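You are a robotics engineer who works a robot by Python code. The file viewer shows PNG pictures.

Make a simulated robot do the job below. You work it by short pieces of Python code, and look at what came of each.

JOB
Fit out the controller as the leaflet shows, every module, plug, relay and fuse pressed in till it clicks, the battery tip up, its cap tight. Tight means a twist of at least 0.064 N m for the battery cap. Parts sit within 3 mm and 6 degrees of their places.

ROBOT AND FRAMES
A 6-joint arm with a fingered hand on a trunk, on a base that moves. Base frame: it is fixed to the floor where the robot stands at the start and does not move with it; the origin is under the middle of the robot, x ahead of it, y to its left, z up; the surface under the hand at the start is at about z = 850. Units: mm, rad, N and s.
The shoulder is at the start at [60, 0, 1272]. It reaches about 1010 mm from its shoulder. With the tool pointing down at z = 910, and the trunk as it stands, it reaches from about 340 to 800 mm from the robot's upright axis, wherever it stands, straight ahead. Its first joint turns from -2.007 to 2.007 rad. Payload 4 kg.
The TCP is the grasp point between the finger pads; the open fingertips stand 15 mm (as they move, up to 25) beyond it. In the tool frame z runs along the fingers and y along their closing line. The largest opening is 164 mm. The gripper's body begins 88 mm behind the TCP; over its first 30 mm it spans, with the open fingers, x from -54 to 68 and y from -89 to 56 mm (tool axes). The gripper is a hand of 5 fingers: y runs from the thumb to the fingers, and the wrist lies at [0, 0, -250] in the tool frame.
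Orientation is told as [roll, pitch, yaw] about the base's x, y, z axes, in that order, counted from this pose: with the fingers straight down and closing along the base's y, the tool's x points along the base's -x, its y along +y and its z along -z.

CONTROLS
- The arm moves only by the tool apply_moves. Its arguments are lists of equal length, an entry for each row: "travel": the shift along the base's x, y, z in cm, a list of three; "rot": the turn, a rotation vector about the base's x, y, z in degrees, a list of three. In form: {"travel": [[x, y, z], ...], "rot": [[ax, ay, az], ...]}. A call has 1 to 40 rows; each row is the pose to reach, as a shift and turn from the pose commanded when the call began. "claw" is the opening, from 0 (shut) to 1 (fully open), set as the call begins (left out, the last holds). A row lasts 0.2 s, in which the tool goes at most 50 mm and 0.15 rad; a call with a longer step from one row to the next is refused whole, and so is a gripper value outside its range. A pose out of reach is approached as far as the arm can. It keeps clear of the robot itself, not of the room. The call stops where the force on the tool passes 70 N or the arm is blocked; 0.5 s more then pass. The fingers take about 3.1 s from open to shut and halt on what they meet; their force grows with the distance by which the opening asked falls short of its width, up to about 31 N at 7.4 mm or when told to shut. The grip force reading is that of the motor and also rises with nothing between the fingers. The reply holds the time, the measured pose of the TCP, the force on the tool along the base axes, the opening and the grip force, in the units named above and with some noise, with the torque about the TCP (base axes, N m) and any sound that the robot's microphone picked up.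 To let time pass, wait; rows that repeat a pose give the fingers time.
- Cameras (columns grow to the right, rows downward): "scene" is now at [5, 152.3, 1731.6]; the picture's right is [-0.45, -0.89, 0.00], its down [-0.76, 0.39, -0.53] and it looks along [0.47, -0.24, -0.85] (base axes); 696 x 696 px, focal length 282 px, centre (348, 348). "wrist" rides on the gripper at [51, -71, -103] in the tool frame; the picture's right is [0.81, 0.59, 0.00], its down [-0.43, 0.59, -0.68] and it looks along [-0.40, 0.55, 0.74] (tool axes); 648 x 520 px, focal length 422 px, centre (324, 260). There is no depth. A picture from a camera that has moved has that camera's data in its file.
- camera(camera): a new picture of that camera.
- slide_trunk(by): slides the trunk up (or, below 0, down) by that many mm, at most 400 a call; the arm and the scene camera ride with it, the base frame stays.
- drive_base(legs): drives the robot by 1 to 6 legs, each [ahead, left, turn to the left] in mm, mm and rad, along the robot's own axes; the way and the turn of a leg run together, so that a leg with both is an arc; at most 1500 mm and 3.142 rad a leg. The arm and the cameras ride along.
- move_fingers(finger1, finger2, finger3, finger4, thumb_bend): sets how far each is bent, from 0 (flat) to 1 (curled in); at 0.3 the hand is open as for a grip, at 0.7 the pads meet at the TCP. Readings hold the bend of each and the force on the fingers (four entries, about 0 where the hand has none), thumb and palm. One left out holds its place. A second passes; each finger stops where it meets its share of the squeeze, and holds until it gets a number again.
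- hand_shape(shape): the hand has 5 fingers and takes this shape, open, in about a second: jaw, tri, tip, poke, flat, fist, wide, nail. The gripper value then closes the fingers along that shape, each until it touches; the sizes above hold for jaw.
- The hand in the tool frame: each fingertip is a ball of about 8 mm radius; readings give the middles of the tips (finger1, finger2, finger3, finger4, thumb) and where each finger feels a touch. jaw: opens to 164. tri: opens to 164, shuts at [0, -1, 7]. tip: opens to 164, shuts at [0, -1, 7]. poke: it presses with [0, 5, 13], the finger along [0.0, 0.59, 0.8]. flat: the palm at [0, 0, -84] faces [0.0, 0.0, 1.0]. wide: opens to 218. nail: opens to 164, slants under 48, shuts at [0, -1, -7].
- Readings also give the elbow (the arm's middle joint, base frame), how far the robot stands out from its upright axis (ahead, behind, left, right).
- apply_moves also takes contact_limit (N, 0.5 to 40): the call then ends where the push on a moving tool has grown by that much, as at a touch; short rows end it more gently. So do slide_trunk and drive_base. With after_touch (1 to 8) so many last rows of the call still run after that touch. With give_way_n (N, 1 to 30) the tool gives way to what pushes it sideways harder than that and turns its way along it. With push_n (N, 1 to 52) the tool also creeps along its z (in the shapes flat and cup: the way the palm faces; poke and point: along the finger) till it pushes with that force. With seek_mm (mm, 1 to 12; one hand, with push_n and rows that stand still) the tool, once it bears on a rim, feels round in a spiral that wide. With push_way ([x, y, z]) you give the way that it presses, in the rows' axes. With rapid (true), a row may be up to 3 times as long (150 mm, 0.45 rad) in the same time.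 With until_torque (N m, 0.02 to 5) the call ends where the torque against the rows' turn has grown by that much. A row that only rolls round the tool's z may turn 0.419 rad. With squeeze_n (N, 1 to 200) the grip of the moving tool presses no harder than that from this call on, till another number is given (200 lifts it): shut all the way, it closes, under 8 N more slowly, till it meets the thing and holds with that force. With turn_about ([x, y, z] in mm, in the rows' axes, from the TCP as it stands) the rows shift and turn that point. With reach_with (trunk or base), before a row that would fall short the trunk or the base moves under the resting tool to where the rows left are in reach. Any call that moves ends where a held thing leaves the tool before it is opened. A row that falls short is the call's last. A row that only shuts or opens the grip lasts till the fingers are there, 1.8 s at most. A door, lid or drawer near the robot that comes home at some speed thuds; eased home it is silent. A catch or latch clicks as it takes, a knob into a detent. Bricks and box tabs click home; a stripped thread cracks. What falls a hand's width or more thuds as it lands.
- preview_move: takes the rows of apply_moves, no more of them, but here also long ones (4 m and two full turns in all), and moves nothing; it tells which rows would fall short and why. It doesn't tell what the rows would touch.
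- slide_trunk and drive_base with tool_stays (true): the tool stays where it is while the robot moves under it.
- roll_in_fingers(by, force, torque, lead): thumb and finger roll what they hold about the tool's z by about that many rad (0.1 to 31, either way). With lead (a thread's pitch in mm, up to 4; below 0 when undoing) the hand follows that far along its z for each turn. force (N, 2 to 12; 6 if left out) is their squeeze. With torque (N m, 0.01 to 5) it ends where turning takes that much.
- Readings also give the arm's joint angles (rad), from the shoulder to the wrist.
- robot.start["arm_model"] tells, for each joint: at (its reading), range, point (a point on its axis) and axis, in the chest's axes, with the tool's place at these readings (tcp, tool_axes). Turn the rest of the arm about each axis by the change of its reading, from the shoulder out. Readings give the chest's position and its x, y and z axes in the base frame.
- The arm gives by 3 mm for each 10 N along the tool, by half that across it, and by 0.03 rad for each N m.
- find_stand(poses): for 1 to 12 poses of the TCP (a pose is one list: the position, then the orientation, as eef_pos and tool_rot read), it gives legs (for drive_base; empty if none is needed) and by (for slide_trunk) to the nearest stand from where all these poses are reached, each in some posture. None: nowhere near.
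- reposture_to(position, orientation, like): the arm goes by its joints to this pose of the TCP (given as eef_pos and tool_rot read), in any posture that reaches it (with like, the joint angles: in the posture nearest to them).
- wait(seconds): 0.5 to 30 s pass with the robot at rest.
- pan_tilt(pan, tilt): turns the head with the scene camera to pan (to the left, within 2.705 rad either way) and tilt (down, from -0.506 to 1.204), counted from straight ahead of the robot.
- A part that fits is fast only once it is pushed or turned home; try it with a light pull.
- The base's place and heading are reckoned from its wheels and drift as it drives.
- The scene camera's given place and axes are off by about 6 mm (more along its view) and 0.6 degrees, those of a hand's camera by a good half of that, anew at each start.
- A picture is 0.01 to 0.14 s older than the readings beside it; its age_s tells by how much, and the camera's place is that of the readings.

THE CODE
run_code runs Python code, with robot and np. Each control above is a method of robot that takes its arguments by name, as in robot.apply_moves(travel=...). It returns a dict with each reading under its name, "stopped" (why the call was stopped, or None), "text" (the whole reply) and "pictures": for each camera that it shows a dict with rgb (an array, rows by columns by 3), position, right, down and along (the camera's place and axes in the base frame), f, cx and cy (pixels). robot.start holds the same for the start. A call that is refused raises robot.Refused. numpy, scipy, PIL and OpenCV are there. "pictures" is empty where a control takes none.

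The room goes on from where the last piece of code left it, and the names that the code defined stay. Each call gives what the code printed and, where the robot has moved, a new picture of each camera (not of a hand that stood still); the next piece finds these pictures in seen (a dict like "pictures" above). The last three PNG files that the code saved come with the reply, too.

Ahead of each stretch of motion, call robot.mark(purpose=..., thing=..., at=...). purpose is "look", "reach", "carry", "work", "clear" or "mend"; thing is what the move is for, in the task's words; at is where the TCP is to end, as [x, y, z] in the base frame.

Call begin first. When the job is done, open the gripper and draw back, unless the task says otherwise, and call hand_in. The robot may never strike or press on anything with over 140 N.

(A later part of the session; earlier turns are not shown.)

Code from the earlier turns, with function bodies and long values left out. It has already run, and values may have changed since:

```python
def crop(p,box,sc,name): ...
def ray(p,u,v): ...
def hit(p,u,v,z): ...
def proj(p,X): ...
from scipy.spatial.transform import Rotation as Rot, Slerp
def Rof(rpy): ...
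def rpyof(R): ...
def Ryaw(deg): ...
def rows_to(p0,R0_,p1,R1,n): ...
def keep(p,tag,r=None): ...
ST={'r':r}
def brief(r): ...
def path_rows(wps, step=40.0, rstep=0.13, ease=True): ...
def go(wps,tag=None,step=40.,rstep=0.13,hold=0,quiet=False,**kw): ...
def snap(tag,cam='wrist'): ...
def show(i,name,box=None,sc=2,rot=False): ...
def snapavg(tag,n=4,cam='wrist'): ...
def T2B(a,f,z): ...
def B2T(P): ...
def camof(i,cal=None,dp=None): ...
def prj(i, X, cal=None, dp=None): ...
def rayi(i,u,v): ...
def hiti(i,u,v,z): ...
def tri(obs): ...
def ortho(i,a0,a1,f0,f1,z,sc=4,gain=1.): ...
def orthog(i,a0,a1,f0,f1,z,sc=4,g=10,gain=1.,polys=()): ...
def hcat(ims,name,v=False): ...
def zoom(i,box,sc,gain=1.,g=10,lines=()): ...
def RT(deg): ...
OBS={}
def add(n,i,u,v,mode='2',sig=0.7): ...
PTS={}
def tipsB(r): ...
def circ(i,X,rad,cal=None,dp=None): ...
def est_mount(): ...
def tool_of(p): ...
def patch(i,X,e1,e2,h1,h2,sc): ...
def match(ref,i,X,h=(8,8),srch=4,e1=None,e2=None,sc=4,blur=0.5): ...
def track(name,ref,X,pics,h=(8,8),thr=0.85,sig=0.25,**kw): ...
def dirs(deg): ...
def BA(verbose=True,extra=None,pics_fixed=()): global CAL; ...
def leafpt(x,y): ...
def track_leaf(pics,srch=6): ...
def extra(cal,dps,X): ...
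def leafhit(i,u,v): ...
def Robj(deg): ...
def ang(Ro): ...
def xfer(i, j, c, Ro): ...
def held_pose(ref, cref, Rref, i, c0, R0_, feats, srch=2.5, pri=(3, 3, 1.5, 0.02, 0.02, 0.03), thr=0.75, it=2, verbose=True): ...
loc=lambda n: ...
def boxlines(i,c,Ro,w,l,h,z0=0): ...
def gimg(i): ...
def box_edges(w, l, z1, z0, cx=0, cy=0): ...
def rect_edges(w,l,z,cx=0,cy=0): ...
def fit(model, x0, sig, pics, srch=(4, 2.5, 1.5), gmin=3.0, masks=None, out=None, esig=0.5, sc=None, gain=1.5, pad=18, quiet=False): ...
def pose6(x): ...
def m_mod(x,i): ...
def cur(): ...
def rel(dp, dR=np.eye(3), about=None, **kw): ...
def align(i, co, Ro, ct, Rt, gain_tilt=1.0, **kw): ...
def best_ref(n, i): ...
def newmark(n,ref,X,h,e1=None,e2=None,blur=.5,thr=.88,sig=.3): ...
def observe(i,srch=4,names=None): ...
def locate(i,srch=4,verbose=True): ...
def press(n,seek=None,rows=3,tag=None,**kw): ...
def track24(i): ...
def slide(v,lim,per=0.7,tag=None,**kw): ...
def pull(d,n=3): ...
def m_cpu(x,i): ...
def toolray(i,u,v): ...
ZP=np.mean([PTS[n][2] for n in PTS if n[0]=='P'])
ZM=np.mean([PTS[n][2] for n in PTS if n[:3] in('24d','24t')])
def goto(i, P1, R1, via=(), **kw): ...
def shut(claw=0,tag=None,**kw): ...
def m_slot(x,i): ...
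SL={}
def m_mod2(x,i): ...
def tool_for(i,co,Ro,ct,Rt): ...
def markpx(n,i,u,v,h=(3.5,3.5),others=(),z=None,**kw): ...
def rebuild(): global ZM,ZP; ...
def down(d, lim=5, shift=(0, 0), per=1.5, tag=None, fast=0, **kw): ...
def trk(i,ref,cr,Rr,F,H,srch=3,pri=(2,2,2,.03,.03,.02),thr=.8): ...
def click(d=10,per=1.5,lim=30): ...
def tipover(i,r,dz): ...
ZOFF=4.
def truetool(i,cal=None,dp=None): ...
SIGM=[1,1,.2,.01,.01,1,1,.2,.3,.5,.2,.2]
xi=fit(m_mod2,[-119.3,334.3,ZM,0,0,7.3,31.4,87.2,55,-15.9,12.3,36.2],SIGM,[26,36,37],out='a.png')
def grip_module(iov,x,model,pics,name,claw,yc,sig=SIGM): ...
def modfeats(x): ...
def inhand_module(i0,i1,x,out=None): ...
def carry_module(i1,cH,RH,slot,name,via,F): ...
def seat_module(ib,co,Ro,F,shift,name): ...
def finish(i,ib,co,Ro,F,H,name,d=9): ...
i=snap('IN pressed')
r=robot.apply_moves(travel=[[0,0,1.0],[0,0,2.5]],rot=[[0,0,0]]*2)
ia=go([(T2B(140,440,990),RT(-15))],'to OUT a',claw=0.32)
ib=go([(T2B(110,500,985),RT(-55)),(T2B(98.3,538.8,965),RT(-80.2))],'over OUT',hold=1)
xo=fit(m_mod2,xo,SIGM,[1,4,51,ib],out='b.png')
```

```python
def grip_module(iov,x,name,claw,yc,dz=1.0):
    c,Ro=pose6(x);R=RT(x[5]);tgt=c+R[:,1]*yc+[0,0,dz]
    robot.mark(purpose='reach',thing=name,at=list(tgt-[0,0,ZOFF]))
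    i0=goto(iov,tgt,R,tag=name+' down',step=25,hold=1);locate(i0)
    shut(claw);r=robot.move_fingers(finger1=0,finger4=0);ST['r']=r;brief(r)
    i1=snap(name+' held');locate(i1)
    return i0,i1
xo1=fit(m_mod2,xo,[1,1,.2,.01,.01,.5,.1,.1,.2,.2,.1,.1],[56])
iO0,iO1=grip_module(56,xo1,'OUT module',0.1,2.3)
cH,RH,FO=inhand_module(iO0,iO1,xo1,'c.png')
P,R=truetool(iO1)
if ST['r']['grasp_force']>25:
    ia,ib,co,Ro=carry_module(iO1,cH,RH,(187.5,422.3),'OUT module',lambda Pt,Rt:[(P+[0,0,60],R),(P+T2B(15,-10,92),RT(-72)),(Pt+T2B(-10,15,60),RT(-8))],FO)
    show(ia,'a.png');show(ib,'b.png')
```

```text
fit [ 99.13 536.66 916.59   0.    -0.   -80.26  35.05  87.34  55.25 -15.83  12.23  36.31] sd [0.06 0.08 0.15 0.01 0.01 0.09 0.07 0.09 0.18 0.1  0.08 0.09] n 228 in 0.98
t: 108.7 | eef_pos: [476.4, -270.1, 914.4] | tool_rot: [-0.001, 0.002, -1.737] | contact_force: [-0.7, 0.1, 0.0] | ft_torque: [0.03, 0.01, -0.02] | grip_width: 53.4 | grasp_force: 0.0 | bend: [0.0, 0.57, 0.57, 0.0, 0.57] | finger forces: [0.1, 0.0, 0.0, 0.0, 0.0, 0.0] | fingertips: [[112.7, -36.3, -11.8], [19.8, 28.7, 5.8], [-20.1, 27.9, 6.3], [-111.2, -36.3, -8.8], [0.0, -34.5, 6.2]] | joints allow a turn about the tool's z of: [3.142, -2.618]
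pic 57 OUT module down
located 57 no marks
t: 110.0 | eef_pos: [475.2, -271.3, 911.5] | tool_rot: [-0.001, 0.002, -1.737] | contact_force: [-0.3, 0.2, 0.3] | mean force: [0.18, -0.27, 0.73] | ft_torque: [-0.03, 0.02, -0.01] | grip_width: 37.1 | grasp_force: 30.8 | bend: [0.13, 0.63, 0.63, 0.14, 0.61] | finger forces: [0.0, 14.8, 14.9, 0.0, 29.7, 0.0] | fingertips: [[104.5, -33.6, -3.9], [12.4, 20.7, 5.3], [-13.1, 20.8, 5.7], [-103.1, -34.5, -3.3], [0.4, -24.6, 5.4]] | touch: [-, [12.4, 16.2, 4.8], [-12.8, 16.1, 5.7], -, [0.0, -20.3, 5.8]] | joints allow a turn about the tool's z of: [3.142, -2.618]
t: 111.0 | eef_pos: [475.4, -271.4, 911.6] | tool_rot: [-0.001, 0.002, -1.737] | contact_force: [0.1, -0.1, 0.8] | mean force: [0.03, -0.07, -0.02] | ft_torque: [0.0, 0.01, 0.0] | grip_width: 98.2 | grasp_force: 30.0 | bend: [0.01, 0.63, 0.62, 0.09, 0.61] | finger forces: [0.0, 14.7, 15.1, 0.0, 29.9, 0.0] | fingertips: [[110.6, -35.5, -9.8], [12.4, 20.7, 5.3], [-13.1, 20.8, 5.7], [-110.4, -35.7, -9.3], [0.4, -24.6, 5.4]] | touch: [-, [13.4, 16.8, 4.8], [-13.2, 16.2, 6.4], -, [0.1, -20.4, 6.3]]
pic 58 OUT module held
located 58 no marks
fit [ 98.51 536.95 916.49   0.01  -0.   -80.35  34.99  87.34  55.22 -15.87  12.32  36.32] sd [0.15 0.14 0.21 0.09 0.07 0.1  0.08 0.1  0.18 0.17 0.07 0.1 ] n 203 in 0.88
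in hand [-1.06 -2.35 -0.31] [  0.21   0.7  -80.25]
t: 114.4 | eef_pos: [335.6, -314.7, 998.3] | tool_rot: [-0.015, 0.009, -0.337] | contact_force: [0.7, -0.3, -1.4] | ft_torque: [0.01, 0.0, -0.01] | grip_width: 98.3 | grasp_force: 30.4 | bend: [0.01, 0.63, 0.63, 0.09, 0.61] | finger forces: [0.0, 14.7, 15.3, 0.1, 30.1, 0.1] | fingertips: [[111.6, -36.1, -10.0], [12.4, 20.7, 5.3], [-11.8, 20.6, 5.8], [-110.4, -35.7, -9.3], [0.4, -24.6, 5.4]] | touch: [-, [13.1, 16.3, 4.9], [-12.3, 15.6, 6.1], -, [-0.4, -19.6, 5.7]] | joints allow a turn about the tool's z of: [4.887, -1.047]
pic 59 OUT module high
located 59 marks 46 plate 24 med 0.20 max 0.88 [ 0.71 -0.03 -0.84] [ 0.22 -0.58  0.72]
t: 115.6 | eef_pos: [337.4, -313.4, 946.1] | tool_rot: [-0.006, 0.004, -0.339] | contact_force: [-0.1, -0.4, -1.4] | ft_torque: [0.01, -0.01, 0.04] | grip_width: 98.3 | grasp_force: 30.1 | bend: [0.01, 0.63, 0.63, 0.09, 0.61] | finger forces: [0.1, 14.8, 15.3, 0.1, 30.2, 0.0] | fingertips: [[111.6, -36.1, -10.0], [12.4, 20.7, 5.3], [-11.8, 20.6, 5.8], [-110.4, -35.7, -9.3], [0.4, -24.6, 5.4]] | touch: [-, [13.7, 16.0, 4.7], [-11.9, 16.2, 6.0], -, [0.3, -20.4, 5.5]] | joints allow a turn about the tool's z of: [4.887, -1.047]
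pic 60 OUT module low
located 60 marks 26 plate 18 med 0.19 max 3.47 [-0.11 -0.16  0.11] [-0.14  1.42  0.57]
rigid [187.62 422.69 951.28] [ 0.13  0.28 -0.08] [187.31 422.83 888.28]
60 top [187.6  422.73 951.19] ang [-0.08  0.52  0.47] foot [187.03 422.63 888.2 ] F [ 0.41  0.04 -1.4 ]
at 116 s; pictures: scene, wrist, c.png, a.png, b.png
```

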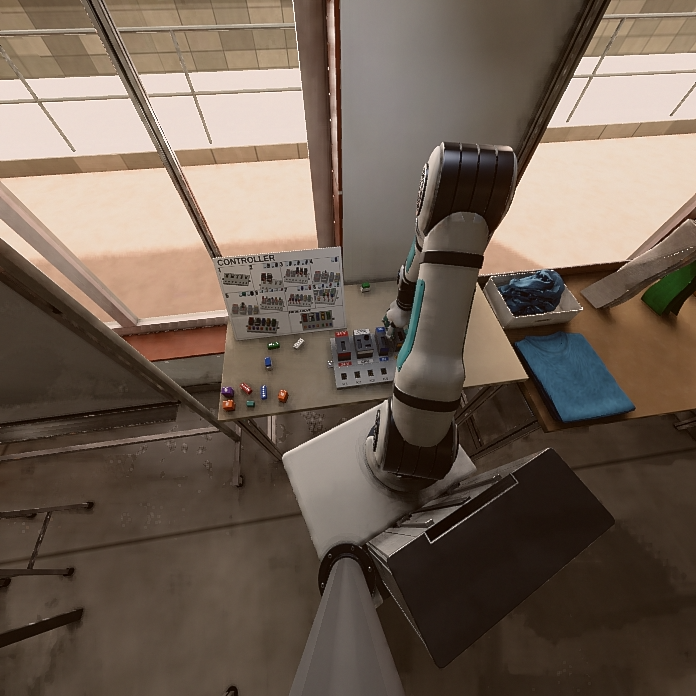

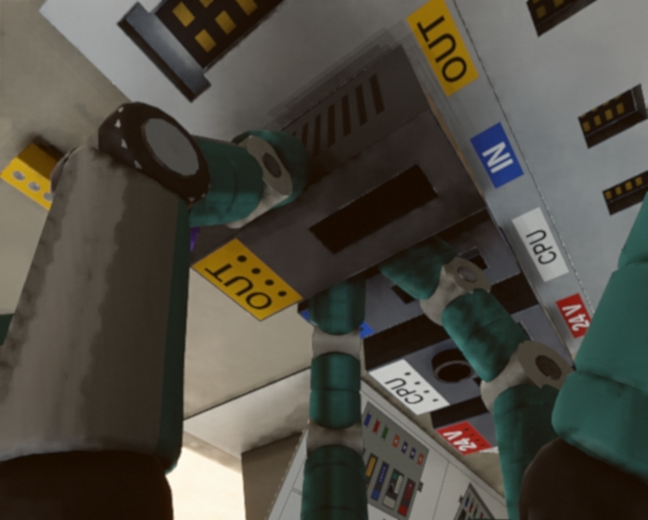

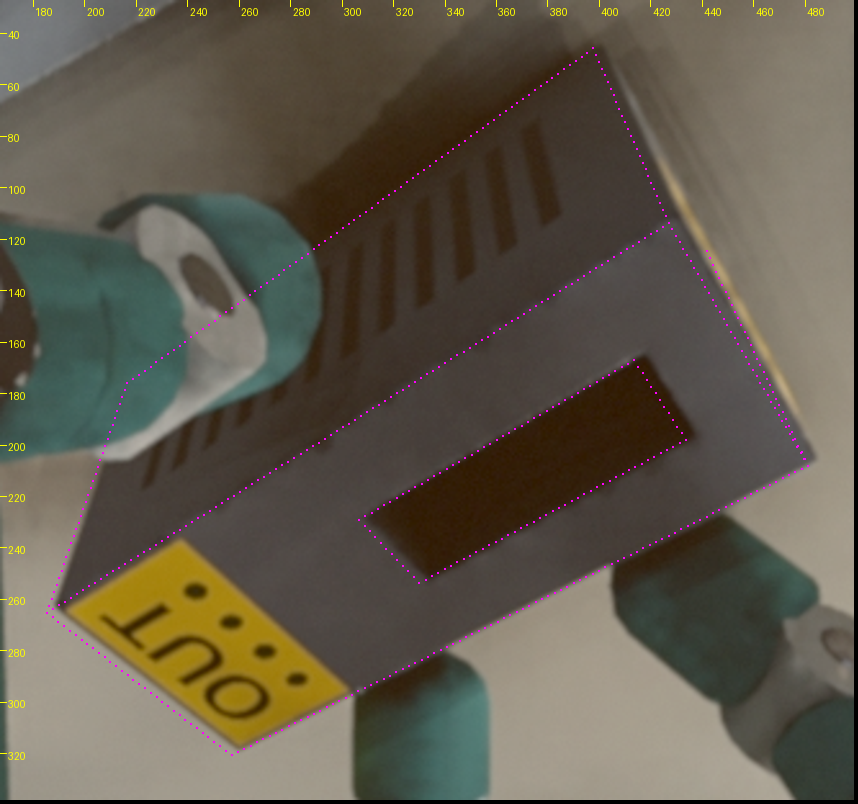

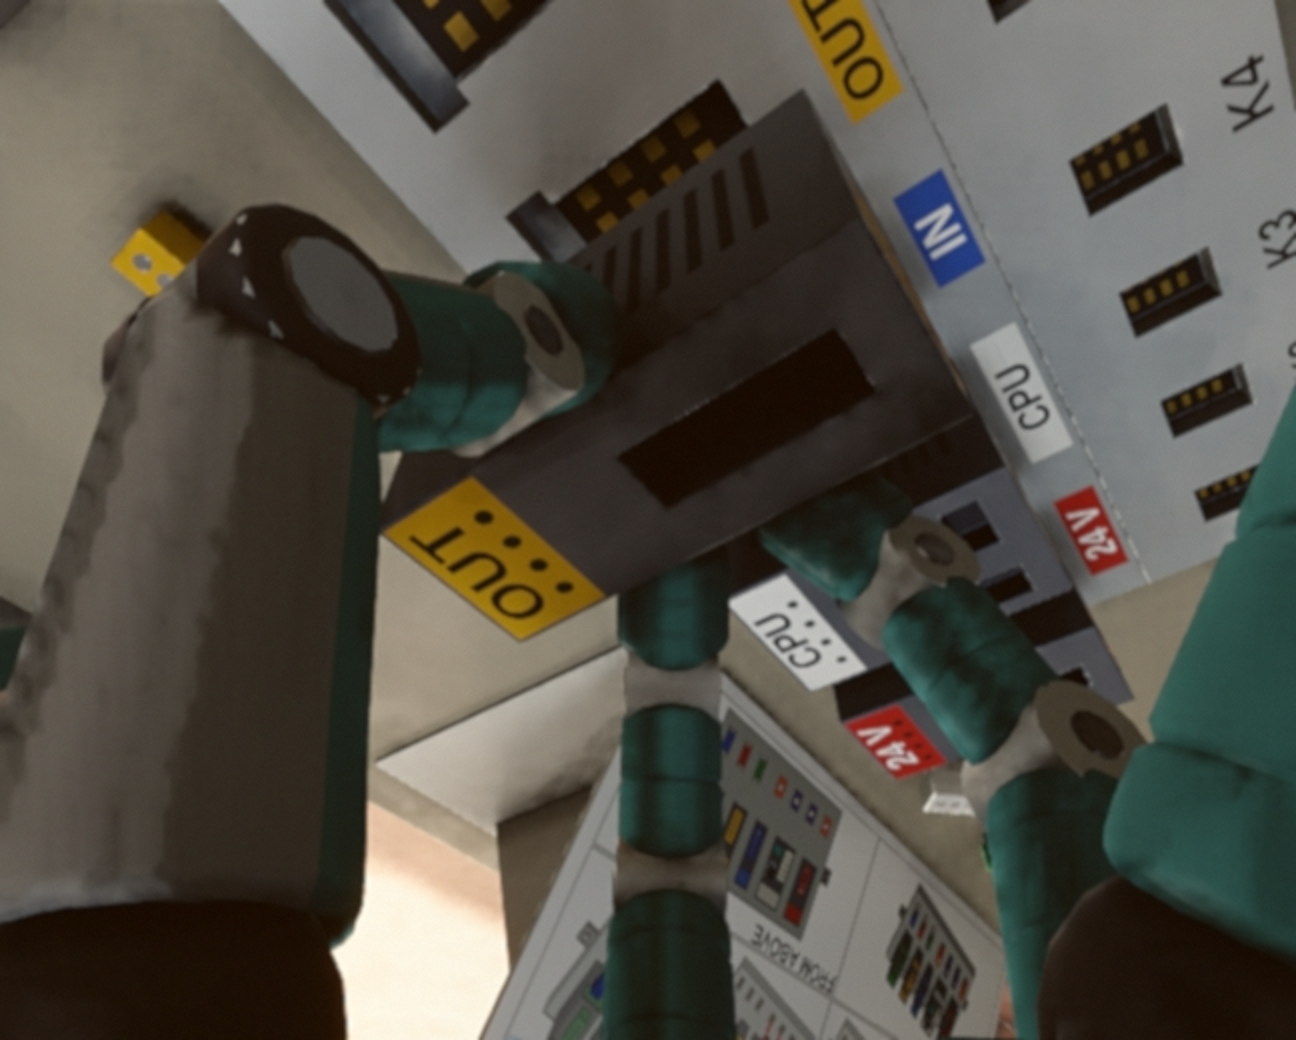

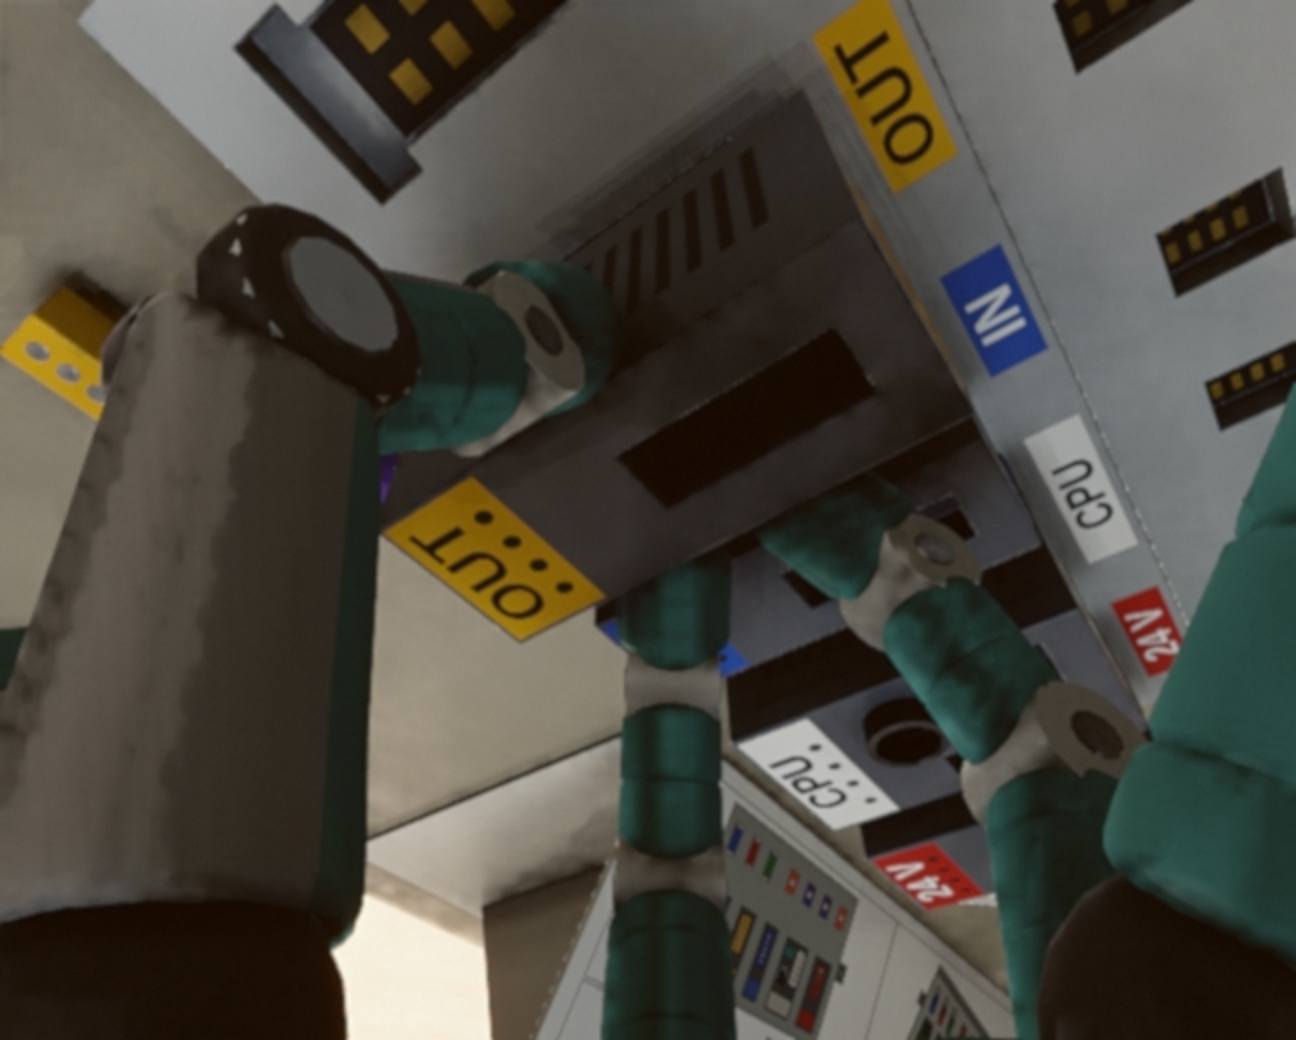

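```python
def inhand_module(i0,i1,x,out=None):
    x1=fit(m_mod2,x,[1.5,1.5,.5,.1,.1,.5,.1,.1,.2,.2,.1,.1],[i0],srch=(9,6,4,2.5,1.5),out=out);c,Ro=pose6(x1);F=modfeats(x1)
    c1,R1=xfer(i0,i1,c,Ro);cH,RH=held_pose(i0,c,Ro,i1,c1,R1,F,srch=3,thr=.8,pri=(2,2,.4,.01,.01,.02),verbose=False);P,R=truetool(i1)
    print('in hand',(cH-P)@R,ang(RH));return cH,RH,F
oth=[59,1,3]
for k,(u,v) in enumerate([(813,38),(897,193),(958,151)]): markpx('Pd%d'%k,60,u,v,others=oth)
markpx('Pd5',60,905,140,(6,6),others=oth)
for k,(u,v) in enumerate([(385,204),(235,46),(1176,297),(1155,233)]): markpx('Pe%d'%k,60,u,v,(2.5,2.5),others=[59],sig=.5)
markpx('Pe4',59,1250,93,(7,7),others=[1,3,40]);add('plateBR',60,79,20)
rebuild()
for n,pics in(('OUT',[1,3,40,41,51,59]),('010',[3,59,60])):
    SL[n]=fit(m_slot,SL[n],[2,1,.15,2,.3,2,.3],pics,gmin=8,srch=(2,1.5))
cH,RH,FO=inhand_module(iO0,iO1,xo1,'c.png')
co,Ro=trk(ib,iO1,cH,RH,FO,63,srch=2,thr=.85,pri=(1,1,.4,.006,.006,.01))
```

```text
Pd0 [204.92 372.42] [1, 3, 60]; Pd1 [169.31 372.07] [1, 3, 59, 60]; Pd2 [169.92 358.55] [1, 3, 59, 60]; Pd5 [178.14 366.28] [1, 59, 60]; Pe0 [230.17 459.87] [59, 60]; Pe1 [266.88 460.05] [60]; Pe2 [110.49 331.01] [59, 60]; Pe3 [128.91 330.96] [59, 60]; Pe4 [118.51 289.17] [1, 3, 59]; cal [-2.02, 1.06, 3.27] [0.6, 0.7, -1.3, -0.5, -0.3] sd [0.36, 1.64, 1.79, 0.95, 0.95, 0.86, 1.12, 0.45] chi2 600 2250 extra [ 0.22 -0.23 -0.04  0.02 -0.16  0.   -0.22  0.18 -0.2   0.08  0.02  0.16]
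ZP,ZM 874.2225177532038 915.4618740985726
fit [187.09 421.73  -0.21  22.17  53.4   32.34  12.28] sd [0.04 0.09 0.08 0.07 0.15 0.11 0.1 ] n 360 in 0.98
fit [248.24 421.64  -0.17  26.37  53.64  36.44  12.25] sd [0.07 0.14 0.11 0.13 0.22 0.15 0.14] n 178 in 0.99
fit [ 97.45 536.86 914.71   0.     0.   -80.32  34.99  87.26  55.19 -15.75  12.32  36.35] sd [0.05 0.1  0.14 0.08 0.07 0.08 0.07 0.09 0.18 0.08 0.07 0.09] n 294 in 0.94
in hand [-0.   -2.27  1.48] [  0.17   0.73 -80.19]
60 top [187.33 421.59 949.5 ] ang [-0.17  0.53  0.57] foot [186.75 421.4  886.5 ] F [ 0.41  0.04 -1.4 ]
at 116 s; pictures: c.png
```

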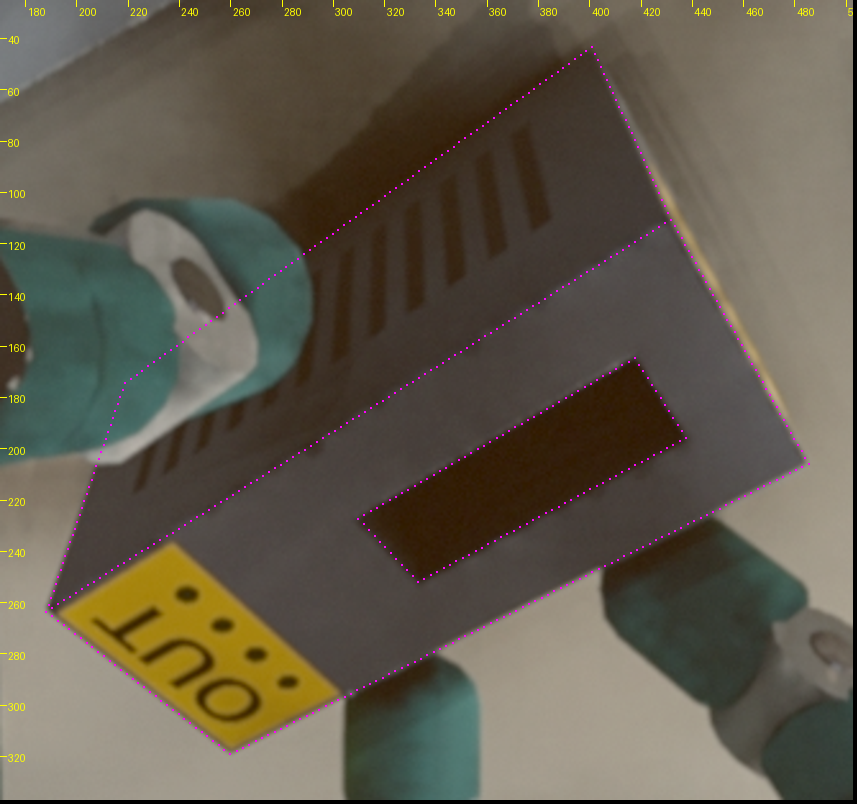

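```python
_extra0=extra
def extra(cal,dps,X):
    P,R=truetool(13,cal,dps[13]);c=(X['24BR']+X['24BL']+X['24FR']+X['24FL'])/4
    out=[(((c-P)@R)[1]+3.3)/0.5]
    z=np.array([X[n][2] for n in X if n[0]=='P' or n in('s24FR','lab24BL','lab24FL','cpuTBL','24TBR','24TBL','plateBL','plateBR')])
    out+=list((z-871.85)/0.15)
    z=[X[n][2] for n in X if n[:2]=='24' and n[2]!='T']
    out+=list((np.array(z)-np.mean(z))/0.15)
    return out
ZOFF=0.
for n in PTS:
    if len(OBS.get(n,{}))<2: PTS[n]=PTS[n]*[1,1,0]+[0,0,871.85]
rebuild()
for n in OBS:
    if len(OBS[n])==1 and n[0]=='P': j=list(OBS[n])[0];PTS[n]=hiti(j,*OBS[n][j][:2],ZP)
for n,pics in(('OUT',[1,3,40,41,51,59]),('010',[3,59,60])):
    SL[n]=fit(m_slot,SL[n],[2,1,.15,2,.3,2,.3],pics,gmin=8,srch=(2,1.5))
xo1[2]=ZM
cH,RH,FO=inhand_module(iO0,iO1,xo1)
co,Ro=trk(ib,iO1,cH,RH,FO,63,srch=2,thr=.85,pri=(1,1,.4,.006,.006,.01))
```

```text
cal [-2.02, -0.53, 5.0] [0.6, 0.6, -1.2, -0.4, -0.3] sd [0.36, 0.32, 0.34, 0.95, 0.95, 0.85, 1.12, 0.45] chi2 600 2250 extra [ 0.21 -0.23 -0.04  0.02 -0.16  0.   -0.22  0.18 -0.2   0.07  0.02  0.16]
ZP,ZM 871.8525539285739 913.1126736823619
fit [187.1  421.72  -0.23  22.16  53.33  32.35  12.31] sd [0.04 0.09 0.08 0.07 0.15 0.11 0.1 ] n 363 in 0.97
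fit [248.26 421.66  -0.2   26.39  53.44  36.45  12.3 ] sd [0.07 0.12 0.11 0.13 0.2  0.15 0.13] n 179 in 0.99
fit [ 97.47 536.93 912.25   0.02  -0.01 -80.34  35.01  87.3   55.2  -15.75  12.32  36.36] sd [0.05 0.1  0.13 0.08 0.07 0.08 0.07 0.09 0.18 0.08 0.07 0.09] n 294 in 0.94
in hand [-0.03 -2.22 -0.07] [  0.19   0.72 -80.21]
60 top [187.31 421.58 947.05] ang [-0.15  0.53  0.55] foot [186.73 421.42 884.05] F [ 0.41  0.04 -1.4 ]
at 116 s; pictures: none, as the robot has not moved
```

```python
def seat_module(ib,co,Ro,F,slot,name):
    P,R=truetool(ib);robot.mark(purpose='work',thing=name,at=list(P+[0,0,-19]))
    align(ib,co,Ro,T2B(slot[0],slot[1],ZP+63+3),Robj(-0.15),step=5,quiet=True)
    i=down(9.5,6,tag=name+' in');c,_=trk(i,ib,co,Ro,F,63)
    if c[2]<ZP+58.5: return finish(i,ib,co,Ro,F,63,name)
seat_module(ib,co,Ro,FO,(187.3,422.2),'OUT module')
```

```text
align shift [-0.01  0.62 -9.19] rot [ 0.15 -0.52 -0.7 ]
t: 118.7 | eef_pos: [336.6, -312.3, 931.4] | tool_rot: [-0.018, -0.001, -0.347] | contact_force: [0.2, -0.4, -1.2] | ft_torque: [-0.04, -0.01, -0.01] | grip_width: 98.2 | grasp_force: 31.0 | bend: [0.01, 0.62, 0.63, 0.09, 0.61] | finger forces: [0.0, 14.8, 15.7, 0.1, 31.4, 0.0] | fingertips: [[111.6, -36.1, -10.0], [13.1, 20.7, 6.3], [-11.8, 20.6, 5.8], [-110.4, -35.7, -9.3], [0.2, -23.9, 5.4]] | touch: [-, [13.3, 16.0, 5.3], [-11.8, 16.5, 6.0], -, [-0.6, -19.4, 4.9]] | joints allow a turn about the tool's z of: [4.712, -1.222] | stopped in row 7: the force on the tool changed by as much as was asked; the commanded pose now lies on the row's line, as far along as the tool got
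pic 61 OUT module in
61 top [186.26 421.46 932.42] ang [ 1.23 -0.91  0.28] foot [187.26 422.82 869.44] F [ 0.31  0.32 -1.2 ]
at 119 s; pictures: scene, wrist
```

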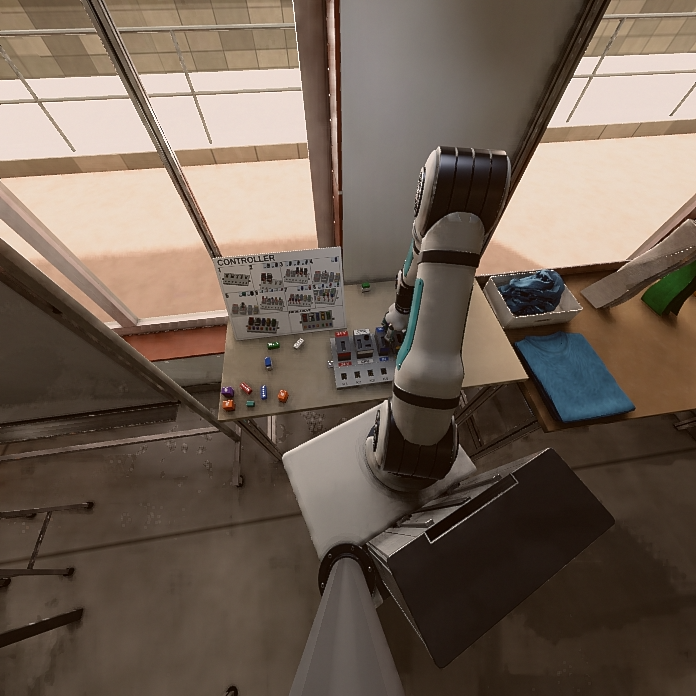

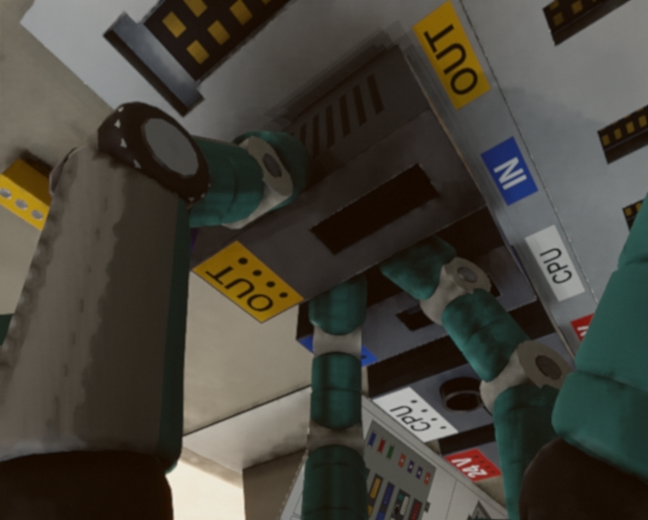

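```python
def upright(i,ib,co,Ro,F,H,pitch=-0.3,df=-0.15,dz=0.2,yaw=-0.1):
    c,R=trk(i,ib,co,Ro,F,H);foot=c-R[:,2]*(H-1);Rt=Robj(yaw)@Rot.from_euler('x',pitch,degrees=True).as_matrix()
    j=align(i,c,R,foot+Rt[:,2]*(H-1)+T2B(0,df,dz),Rt,step=1.5,rstep=0.02,tag='upright',quiet=True);trk(j,ib,co,Ro,F,H);return j
upright(61,ib,co,Ro,FO,63)
i=down(6,7,per=1.0,tag='OUT in2');c,_=trk(i,ib,co,Ro,FO,63)
if c[2]<ZP+58.5: finish(i,ib,co,Ro,FO,63,'OUT')
```

```text
61 top [186.26 421.46 932.42] ang [ 1.23 -0.91  0.28] foot [187.26 422.82 869.44] F [ 0.31  0.32 -1.2 ]
align shift [0.98 1.52 0.22] rot [-1.54  0.91 -0.39]
pic 62 upright
62 top [187.11 423.44 933.22] ang [-0.48 -0.18  0.12] foot [187.31 422.91 870.22] F [ 0.04 -0.73  0.5 ]
t: 121.2 | eef_pos: [338.6, -314.5, 932.3] | tool_rot: [-0.001, 0.029, -0.354] | contact_force: [-2.4, 1.2, 1.2] | ft_torque: [0.01, -0.01, 0.0] | grip_width: 98.2 | grasp_force: 31.8 | bend: [0.01, 0.62, 0.63, 0.09, 0.61] | finger forces: [0.0, 15.5, 16.0, 0.1, 32.1, 0.1] | fingertips: [[111.6, -36.1, -10.0], [13.1, 20.7, 6.3], [-11.3, 21.1, 6.3], [-110.4, -35.7, -9.3], [0.2, -23.9, 5.4]] | touch: [-, [13.6, 16.2, 5.6], [-11.6, 17.0, 5.9], -, [0.5, -20.3, 5.7]] | joints allow a turn about the tool's z of: [4.712, -1.047] | stopped in row 6: the force on the tool changed by as much as was asked; the commanded pose now lies on the row's line, as far along as the tool got
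pic 63 OUT in2
63 top [187.1  423.12 932.69] ang [-0.17 -0.28  0.08] foot [187.4  422.94 869.69] F [-0.34 -2.66  1.2 ]
at 121 s; pictures: scene, wrist
```

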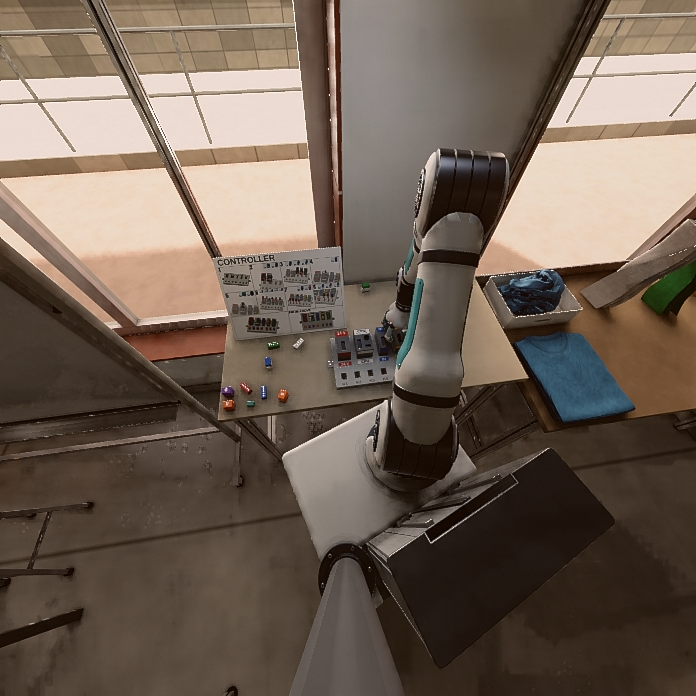

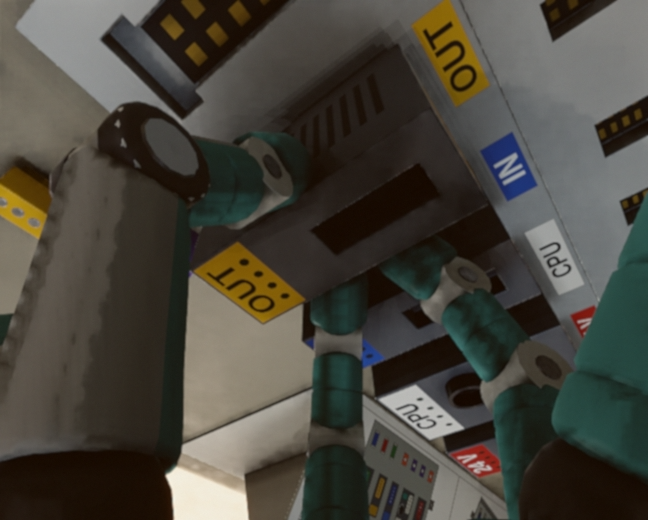

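```python
i=rel(T2B(0,-1.4,0.9),step=1,tag='OUT fwd',quiet=True);trk(i,ib,co,Ro,FO,63)
i=down(6.5,7,per=1.0,tag='OUT in3');c,_=trk(i,ib,co,Ro,FO,63)
if c[2]<ZP+58.5: finish(i,ib,co,Ro,FO,63,'OUT')
```

```text
pic 64 OUT fwd
64 top [187.28 422.36 932.64] ang [ 0.36 -0.08  0.14] foot [187.37 422.76 869.64] F [ 0.47  0.48 -0.6 ]
t: 123.5 | eef_pos: [337.5, -314.3, 932.1] | tool_rot: [-0.001, 0.029, -0.354] | contact_force: [-0.5, 0.0, 1.6] | ft_torque: [-0.06, 0.01, 0.02] | grip_width: 98.2 | grasp_force: 32.0 | bend: [0.01, 0.62, 0.63, 0.09, 0.61] | finger forces: [0.1, 14.8, 16.1, 0.0, 32.1, 0.0] | fingertips: [[111.6, -36.1, -10.0], [13.1, 20.7, 6.3], [-11.3, 21.1, 6.3], [-110.4, -35.7, -9.3], [0.2, -23.9, 5.4]] | touch: [-, [13.4, 16.6, 5.5], [-11.4, 16.2, 6.0], -, [0.1, -20.4, 5.2]] | joints allow a turn about the tool's z of: [4.712, -1.047] | stopped in row 5: the force on the tool changed by as much as was asked; the commanded pose now lies on the row's line, as far along as the tool got
pic 65 OUT in3
65 top [187.04 421.61 932.4 ] ang [ 1.12 -0.29  0.14] foot [187.35 422.84 869.41] F [ 0.17 -0.47  1.6 ]
at 123 s; pictures: scene, wrist
```

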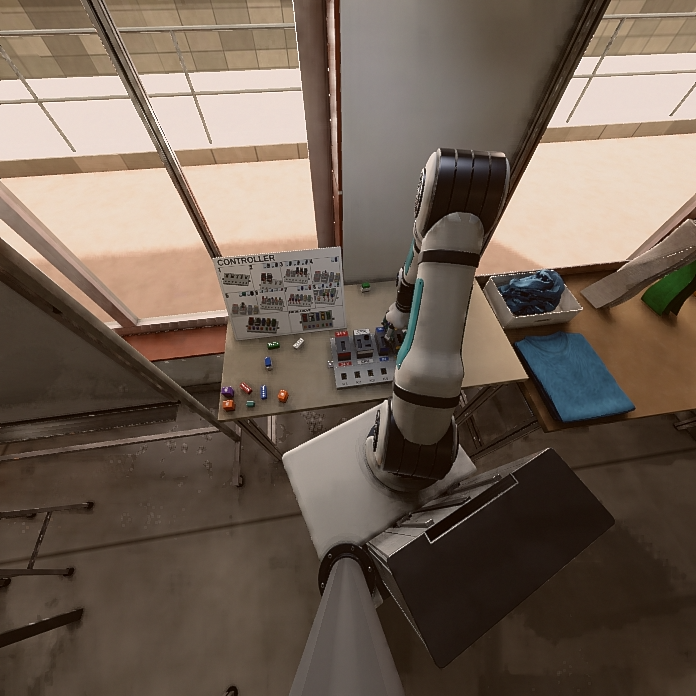

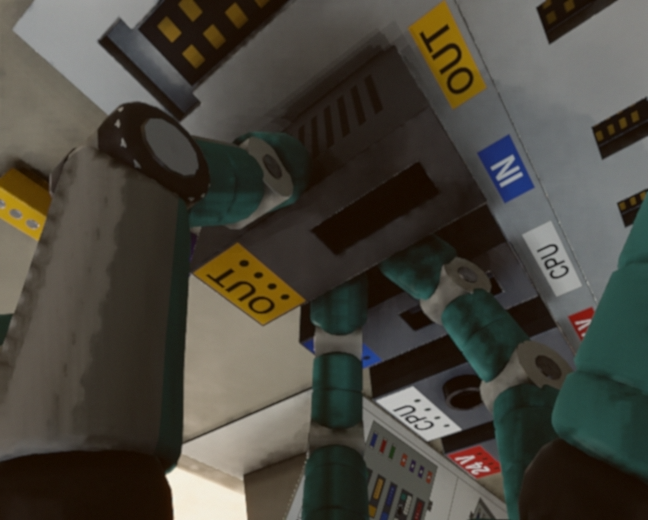

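```python
upright(65,ib,co,Ro,FO,63,pitch=0,df=0,dz=0)
r=click(14,per=1.2,lim=24)
i=snap('OUT push');trk(i,ib,co,Ro,FO,63)
```

```text
65 top [187.04 421.61 932.4 ] ang [ 1.12 -0.29  0.14] foot [187.35 422.84 869.41] F [ 0.17 -0.47  1.6 ]
align shift [0.31 1.21 0.01] rot [-1.12  0.29 -0.24]
pic 66 upright
66 top [187.82 422.27 932.65] ang [0.54 0.36 0.06] foot [187.42 422.86 869.65] F [ 0.71 -1.13  0.7 ]
t: 126.9 | eef_pos: [336.9, -314.8, 925.9] | tool_rot: [0.01, 0.04, -0.359] | contact_force: [-3.9, -0.4, 22.1] | ft_torque: [0.24, -0.33, -0.08] | grip_width: 98.2 | grasp_force: 40.5 | bend: [0.01, 0.62, 0.63, 0.09, 0.61] | finger forces: [0.0, 16.3, 27.6, 0.1, 36.1, 0.0] | fingertips: [[111.6, -36.1, -10.0], [13.1, 20.7, 6.3], [-9.3, 22.5, 4.6], [-110.4, -35.7, -9.3], [0.2, -23.9, 5.4]] | touch: [-, [13.3, 16.1, 6.5], [-10.8, 16.8, 5.4], -, [0.2, -19.4, 4.7]] | joints allow a turn about the tool's z of: [4.712, -1.047]
pic 67 OUT push
67 top [188.29 420.72 928.75] ang [1.78 0.46 0.45] foot [187.77 422.67 865.79] F [ 1.67 -3.55 22.1 ]
at 127 s; pictures: scene, wrist
```

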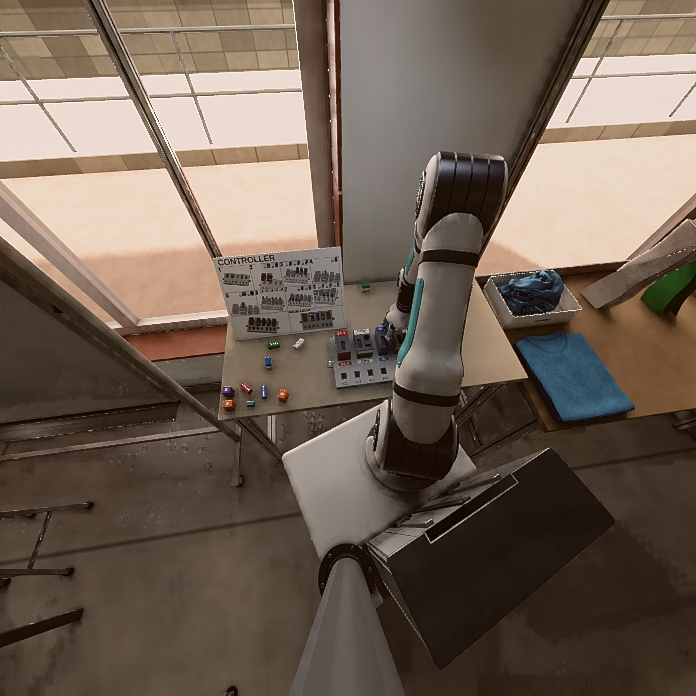

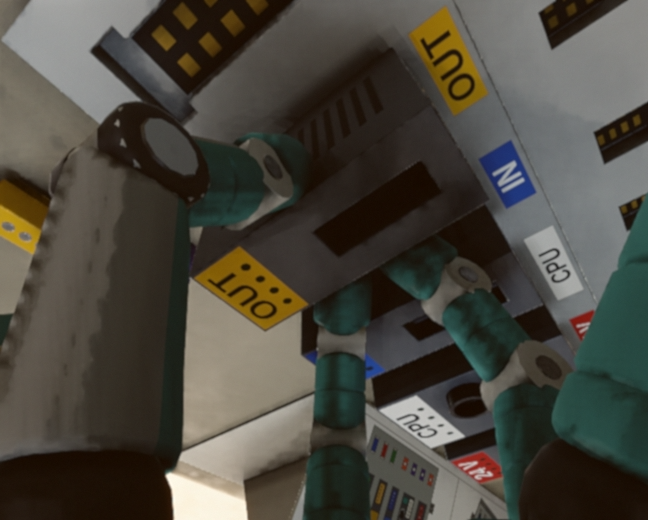

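```python
def top_press(a,f,ztop,name,opens,yaw=0,n=26,lift=10,d=13):
    # let go, rise, close over the top and press
    Fz=ST['r']['contact_force'][2]
    robot.mark(purpose='work',thing=name,at=list(T2B(a,f,ztop+15)))
    if Fz>4: r=robot.apply_moves(travel=[[0,0,Fz*.02],[0,0,Fz*.04]],rot=[[0,0,0]]*2);ST['r']=r
    r=robot.move_fingers(finger2=opens[0],finger3=opens[0],thumb_bend=opens[1]);ST['r']=r;brief(r)
    i=snap('let go');locate(i,verbose=False);P,R=truetool(i);Pt=T2B(a,f,ztop+22)
    i=goto(i,P*[1,1,0]+[0,0,Pt[2]],RT(yaw),tag='above',step=14,quiet=True);locate(i,verbose=False)
    i=goto(i,Pt,RT(yaw),tag='closed',claw=0.03,hold=3,quiet=True);locate(i,verbose=False);print(B2T(truetool(i)[0]))
    zs=[3,6]+list(np.arange(7.5,7+d+.1,1.5))
    r=robot.apply_moves(travel=[[0,0,-float(z)/10] for z in zs],rot=[[0,0,0]]*len(zs),contact_limit=n);ST['r']=r;brief(r)
    i=snap('pressed');locate(i,verbose=False);print(B2T(truetool(i)[0]));return i
i=top_press(187.5,434,ZP+55.5,'OUT module',(0.605,0.575),d=10)
```

```text
t: 128.7 | eef_pos: [339.9, -315.1, 927.6] | tool_rot: [0.008, 0.044, -0.358] | contact_force: [1.4, -0.8, 5.2] | mean force: [-2.19, -1.53, 3.38] | ft_torque: [0.18, -0.24, -0.08] | grip_width: 97.5 | grasp_force: 3.3 | bend: [0.01, 0.61, 0.6, 0.09, 0.57] | finger forces: [0.0, 0.3, 5.5, 0.0, 0.0, 0.0] | fingertips: [[111.6, -36.1, -10.0], [14.7, 23.7, 5.8], [-13.5, 25.8, 5.9], [-110.4, -35.7, -9.3], [-0.6, -32.6, 5.2]] | touch: [-, -, [-22.4, 41.1, -0.8], -, -]
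pic 68 let go
pic 69 above
pic 70 closed
[187.45 433.96 949.33]
t: 133.7 | eef_pos: [350.8, -320.6, 942.5] | tool_rot: [0.001, -0.007, -0.338] | contact_force: [0.7, 1.7, 5.1] | ft_torque: [0.07, -0.01, -0.01] | grip_width: 5.0 | grasp_force: 0.1 | bend: [0.0, 0.68, 0.68, 0.0, 0.69] | finger forces: [0.0, 0.0, 0.1, 0.0, 0.1, 0.0] | fingertips: [[113.1, -37.7, -11.8], [7.0, 9.2, 6.4], [-7.0, 10.0, 6.9], [-111.1, -35.7, -8.6], [0.0, -11.3, 7.5]] | joints allow a turn about the tool's z of: [4.887, -1.047] | heard: snap | stopped in row 9: the force on the tool changed by as much as was asked; the commanded pose now lies on the row's line, as far along as the tool got
pic 71 pressed
[187.85 437.25 943.47]
at 134 s; pictures: scene, wrist
```

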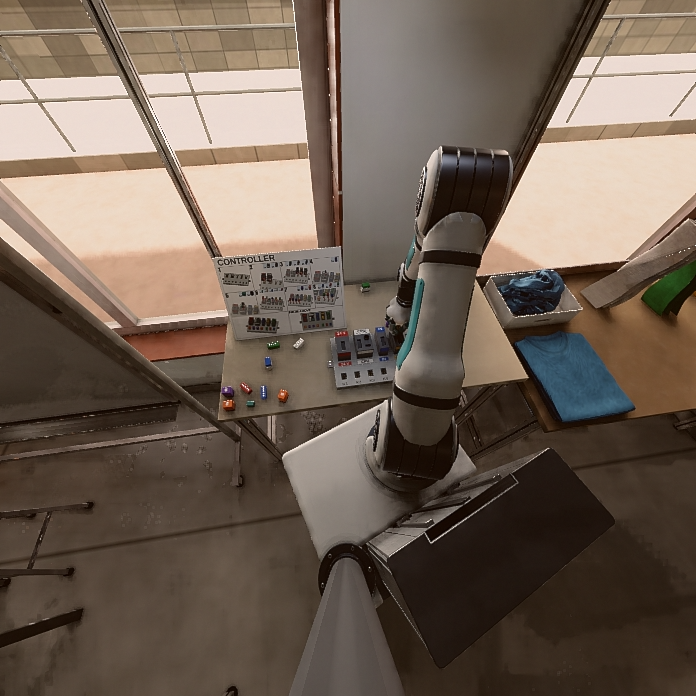

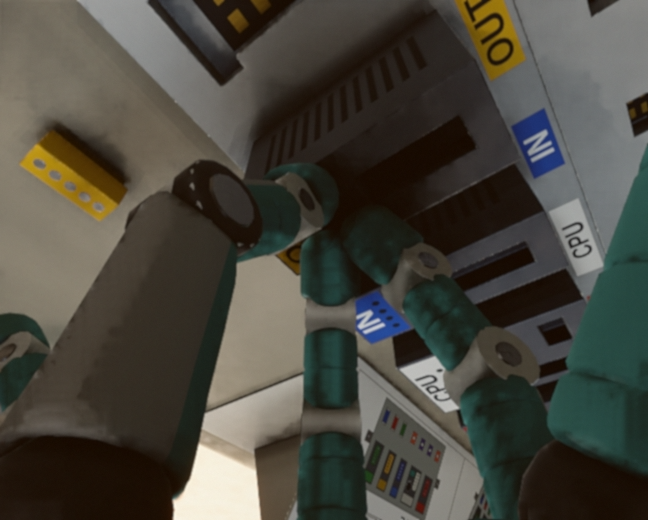

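```python
robot.mark(purpose='reach',thing='0-10 V module',at=list(T2B(350,529,914)))
r=robot.apply_moves(travel=[[0,0,1.0],[0,0,2.5]],rot=[[0,0,0]]*2);ST['r']=r
ia=go([(T2B(290,440,995),RT(-40))],'to 010 a',claw=0.36)
ib=go([(T2B(350,528,968),RT(-93))],'over 010',hold=1)
locate(ia);locate(ib)
show(ia,'a.png');show(ib,'b.png')
```

```text
t: 137.2 | eef_pos: [318.4, -420.1, 994.8] | tool_rot: [0.0, -0.001, -1.032] | contact_force: [-0.1, -0.6, 0.2] | ft_torque: [0.03, -0.02, 0.03] | grip_width: 59.0 | grasp_force: 0.0 | bend: [0.0, 0.56, 0.56, 0.0, 0.55] | finger forces: [0.1, 0.1, 0.0, 0.0, 0.0, 0.1] | fingertips: [[113.1, -37.7, -11.8], [22.4, 29.2, 6.3], [-22.0, 29.9, 5.8], [-111.1, -35.7, -8.6], [-0.4, -36.7, 6.5]] | joints allow a turn about the tool's z of: [4.363, -1.571]
pic 72 to 010 a
t: 139.4 | eef_pos: [380.6, -505.9, 969.2] | tool_rot: [0.002, 0.005, -1.961] | contact_force: [-0.3, -0.1, 1.3] | ft_torque: [-0.02, 0.04, 0.0] | grip_width: 59.0 | grasp_force: 0.0 | bend: [0.0, 0.56, 0.56, 0.0, 0.55] | finger forces: [0.1, 0.0, 0.1, 0.0, 0.0, 0.0] | fingertips: [[113.1, -37.7, -11.8], [22.4, 29.2, 6.3], [-22.0, 29.9, 5.8], [-111.1, -35.7, -8.6], [-0.4, -36.7, 6.5]] | joints allow a turn about the tool's z of: [3.491, -2.443]
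pic 73 over 010
located 72 marks 3 plate 3 med 0.80 max 0.88 [ 0.54 -0.59  0.87] [0.95 0.62 1.61]
located 73 no marks
at 139 s; pictures: scene, wrist, a.png, b.png
```

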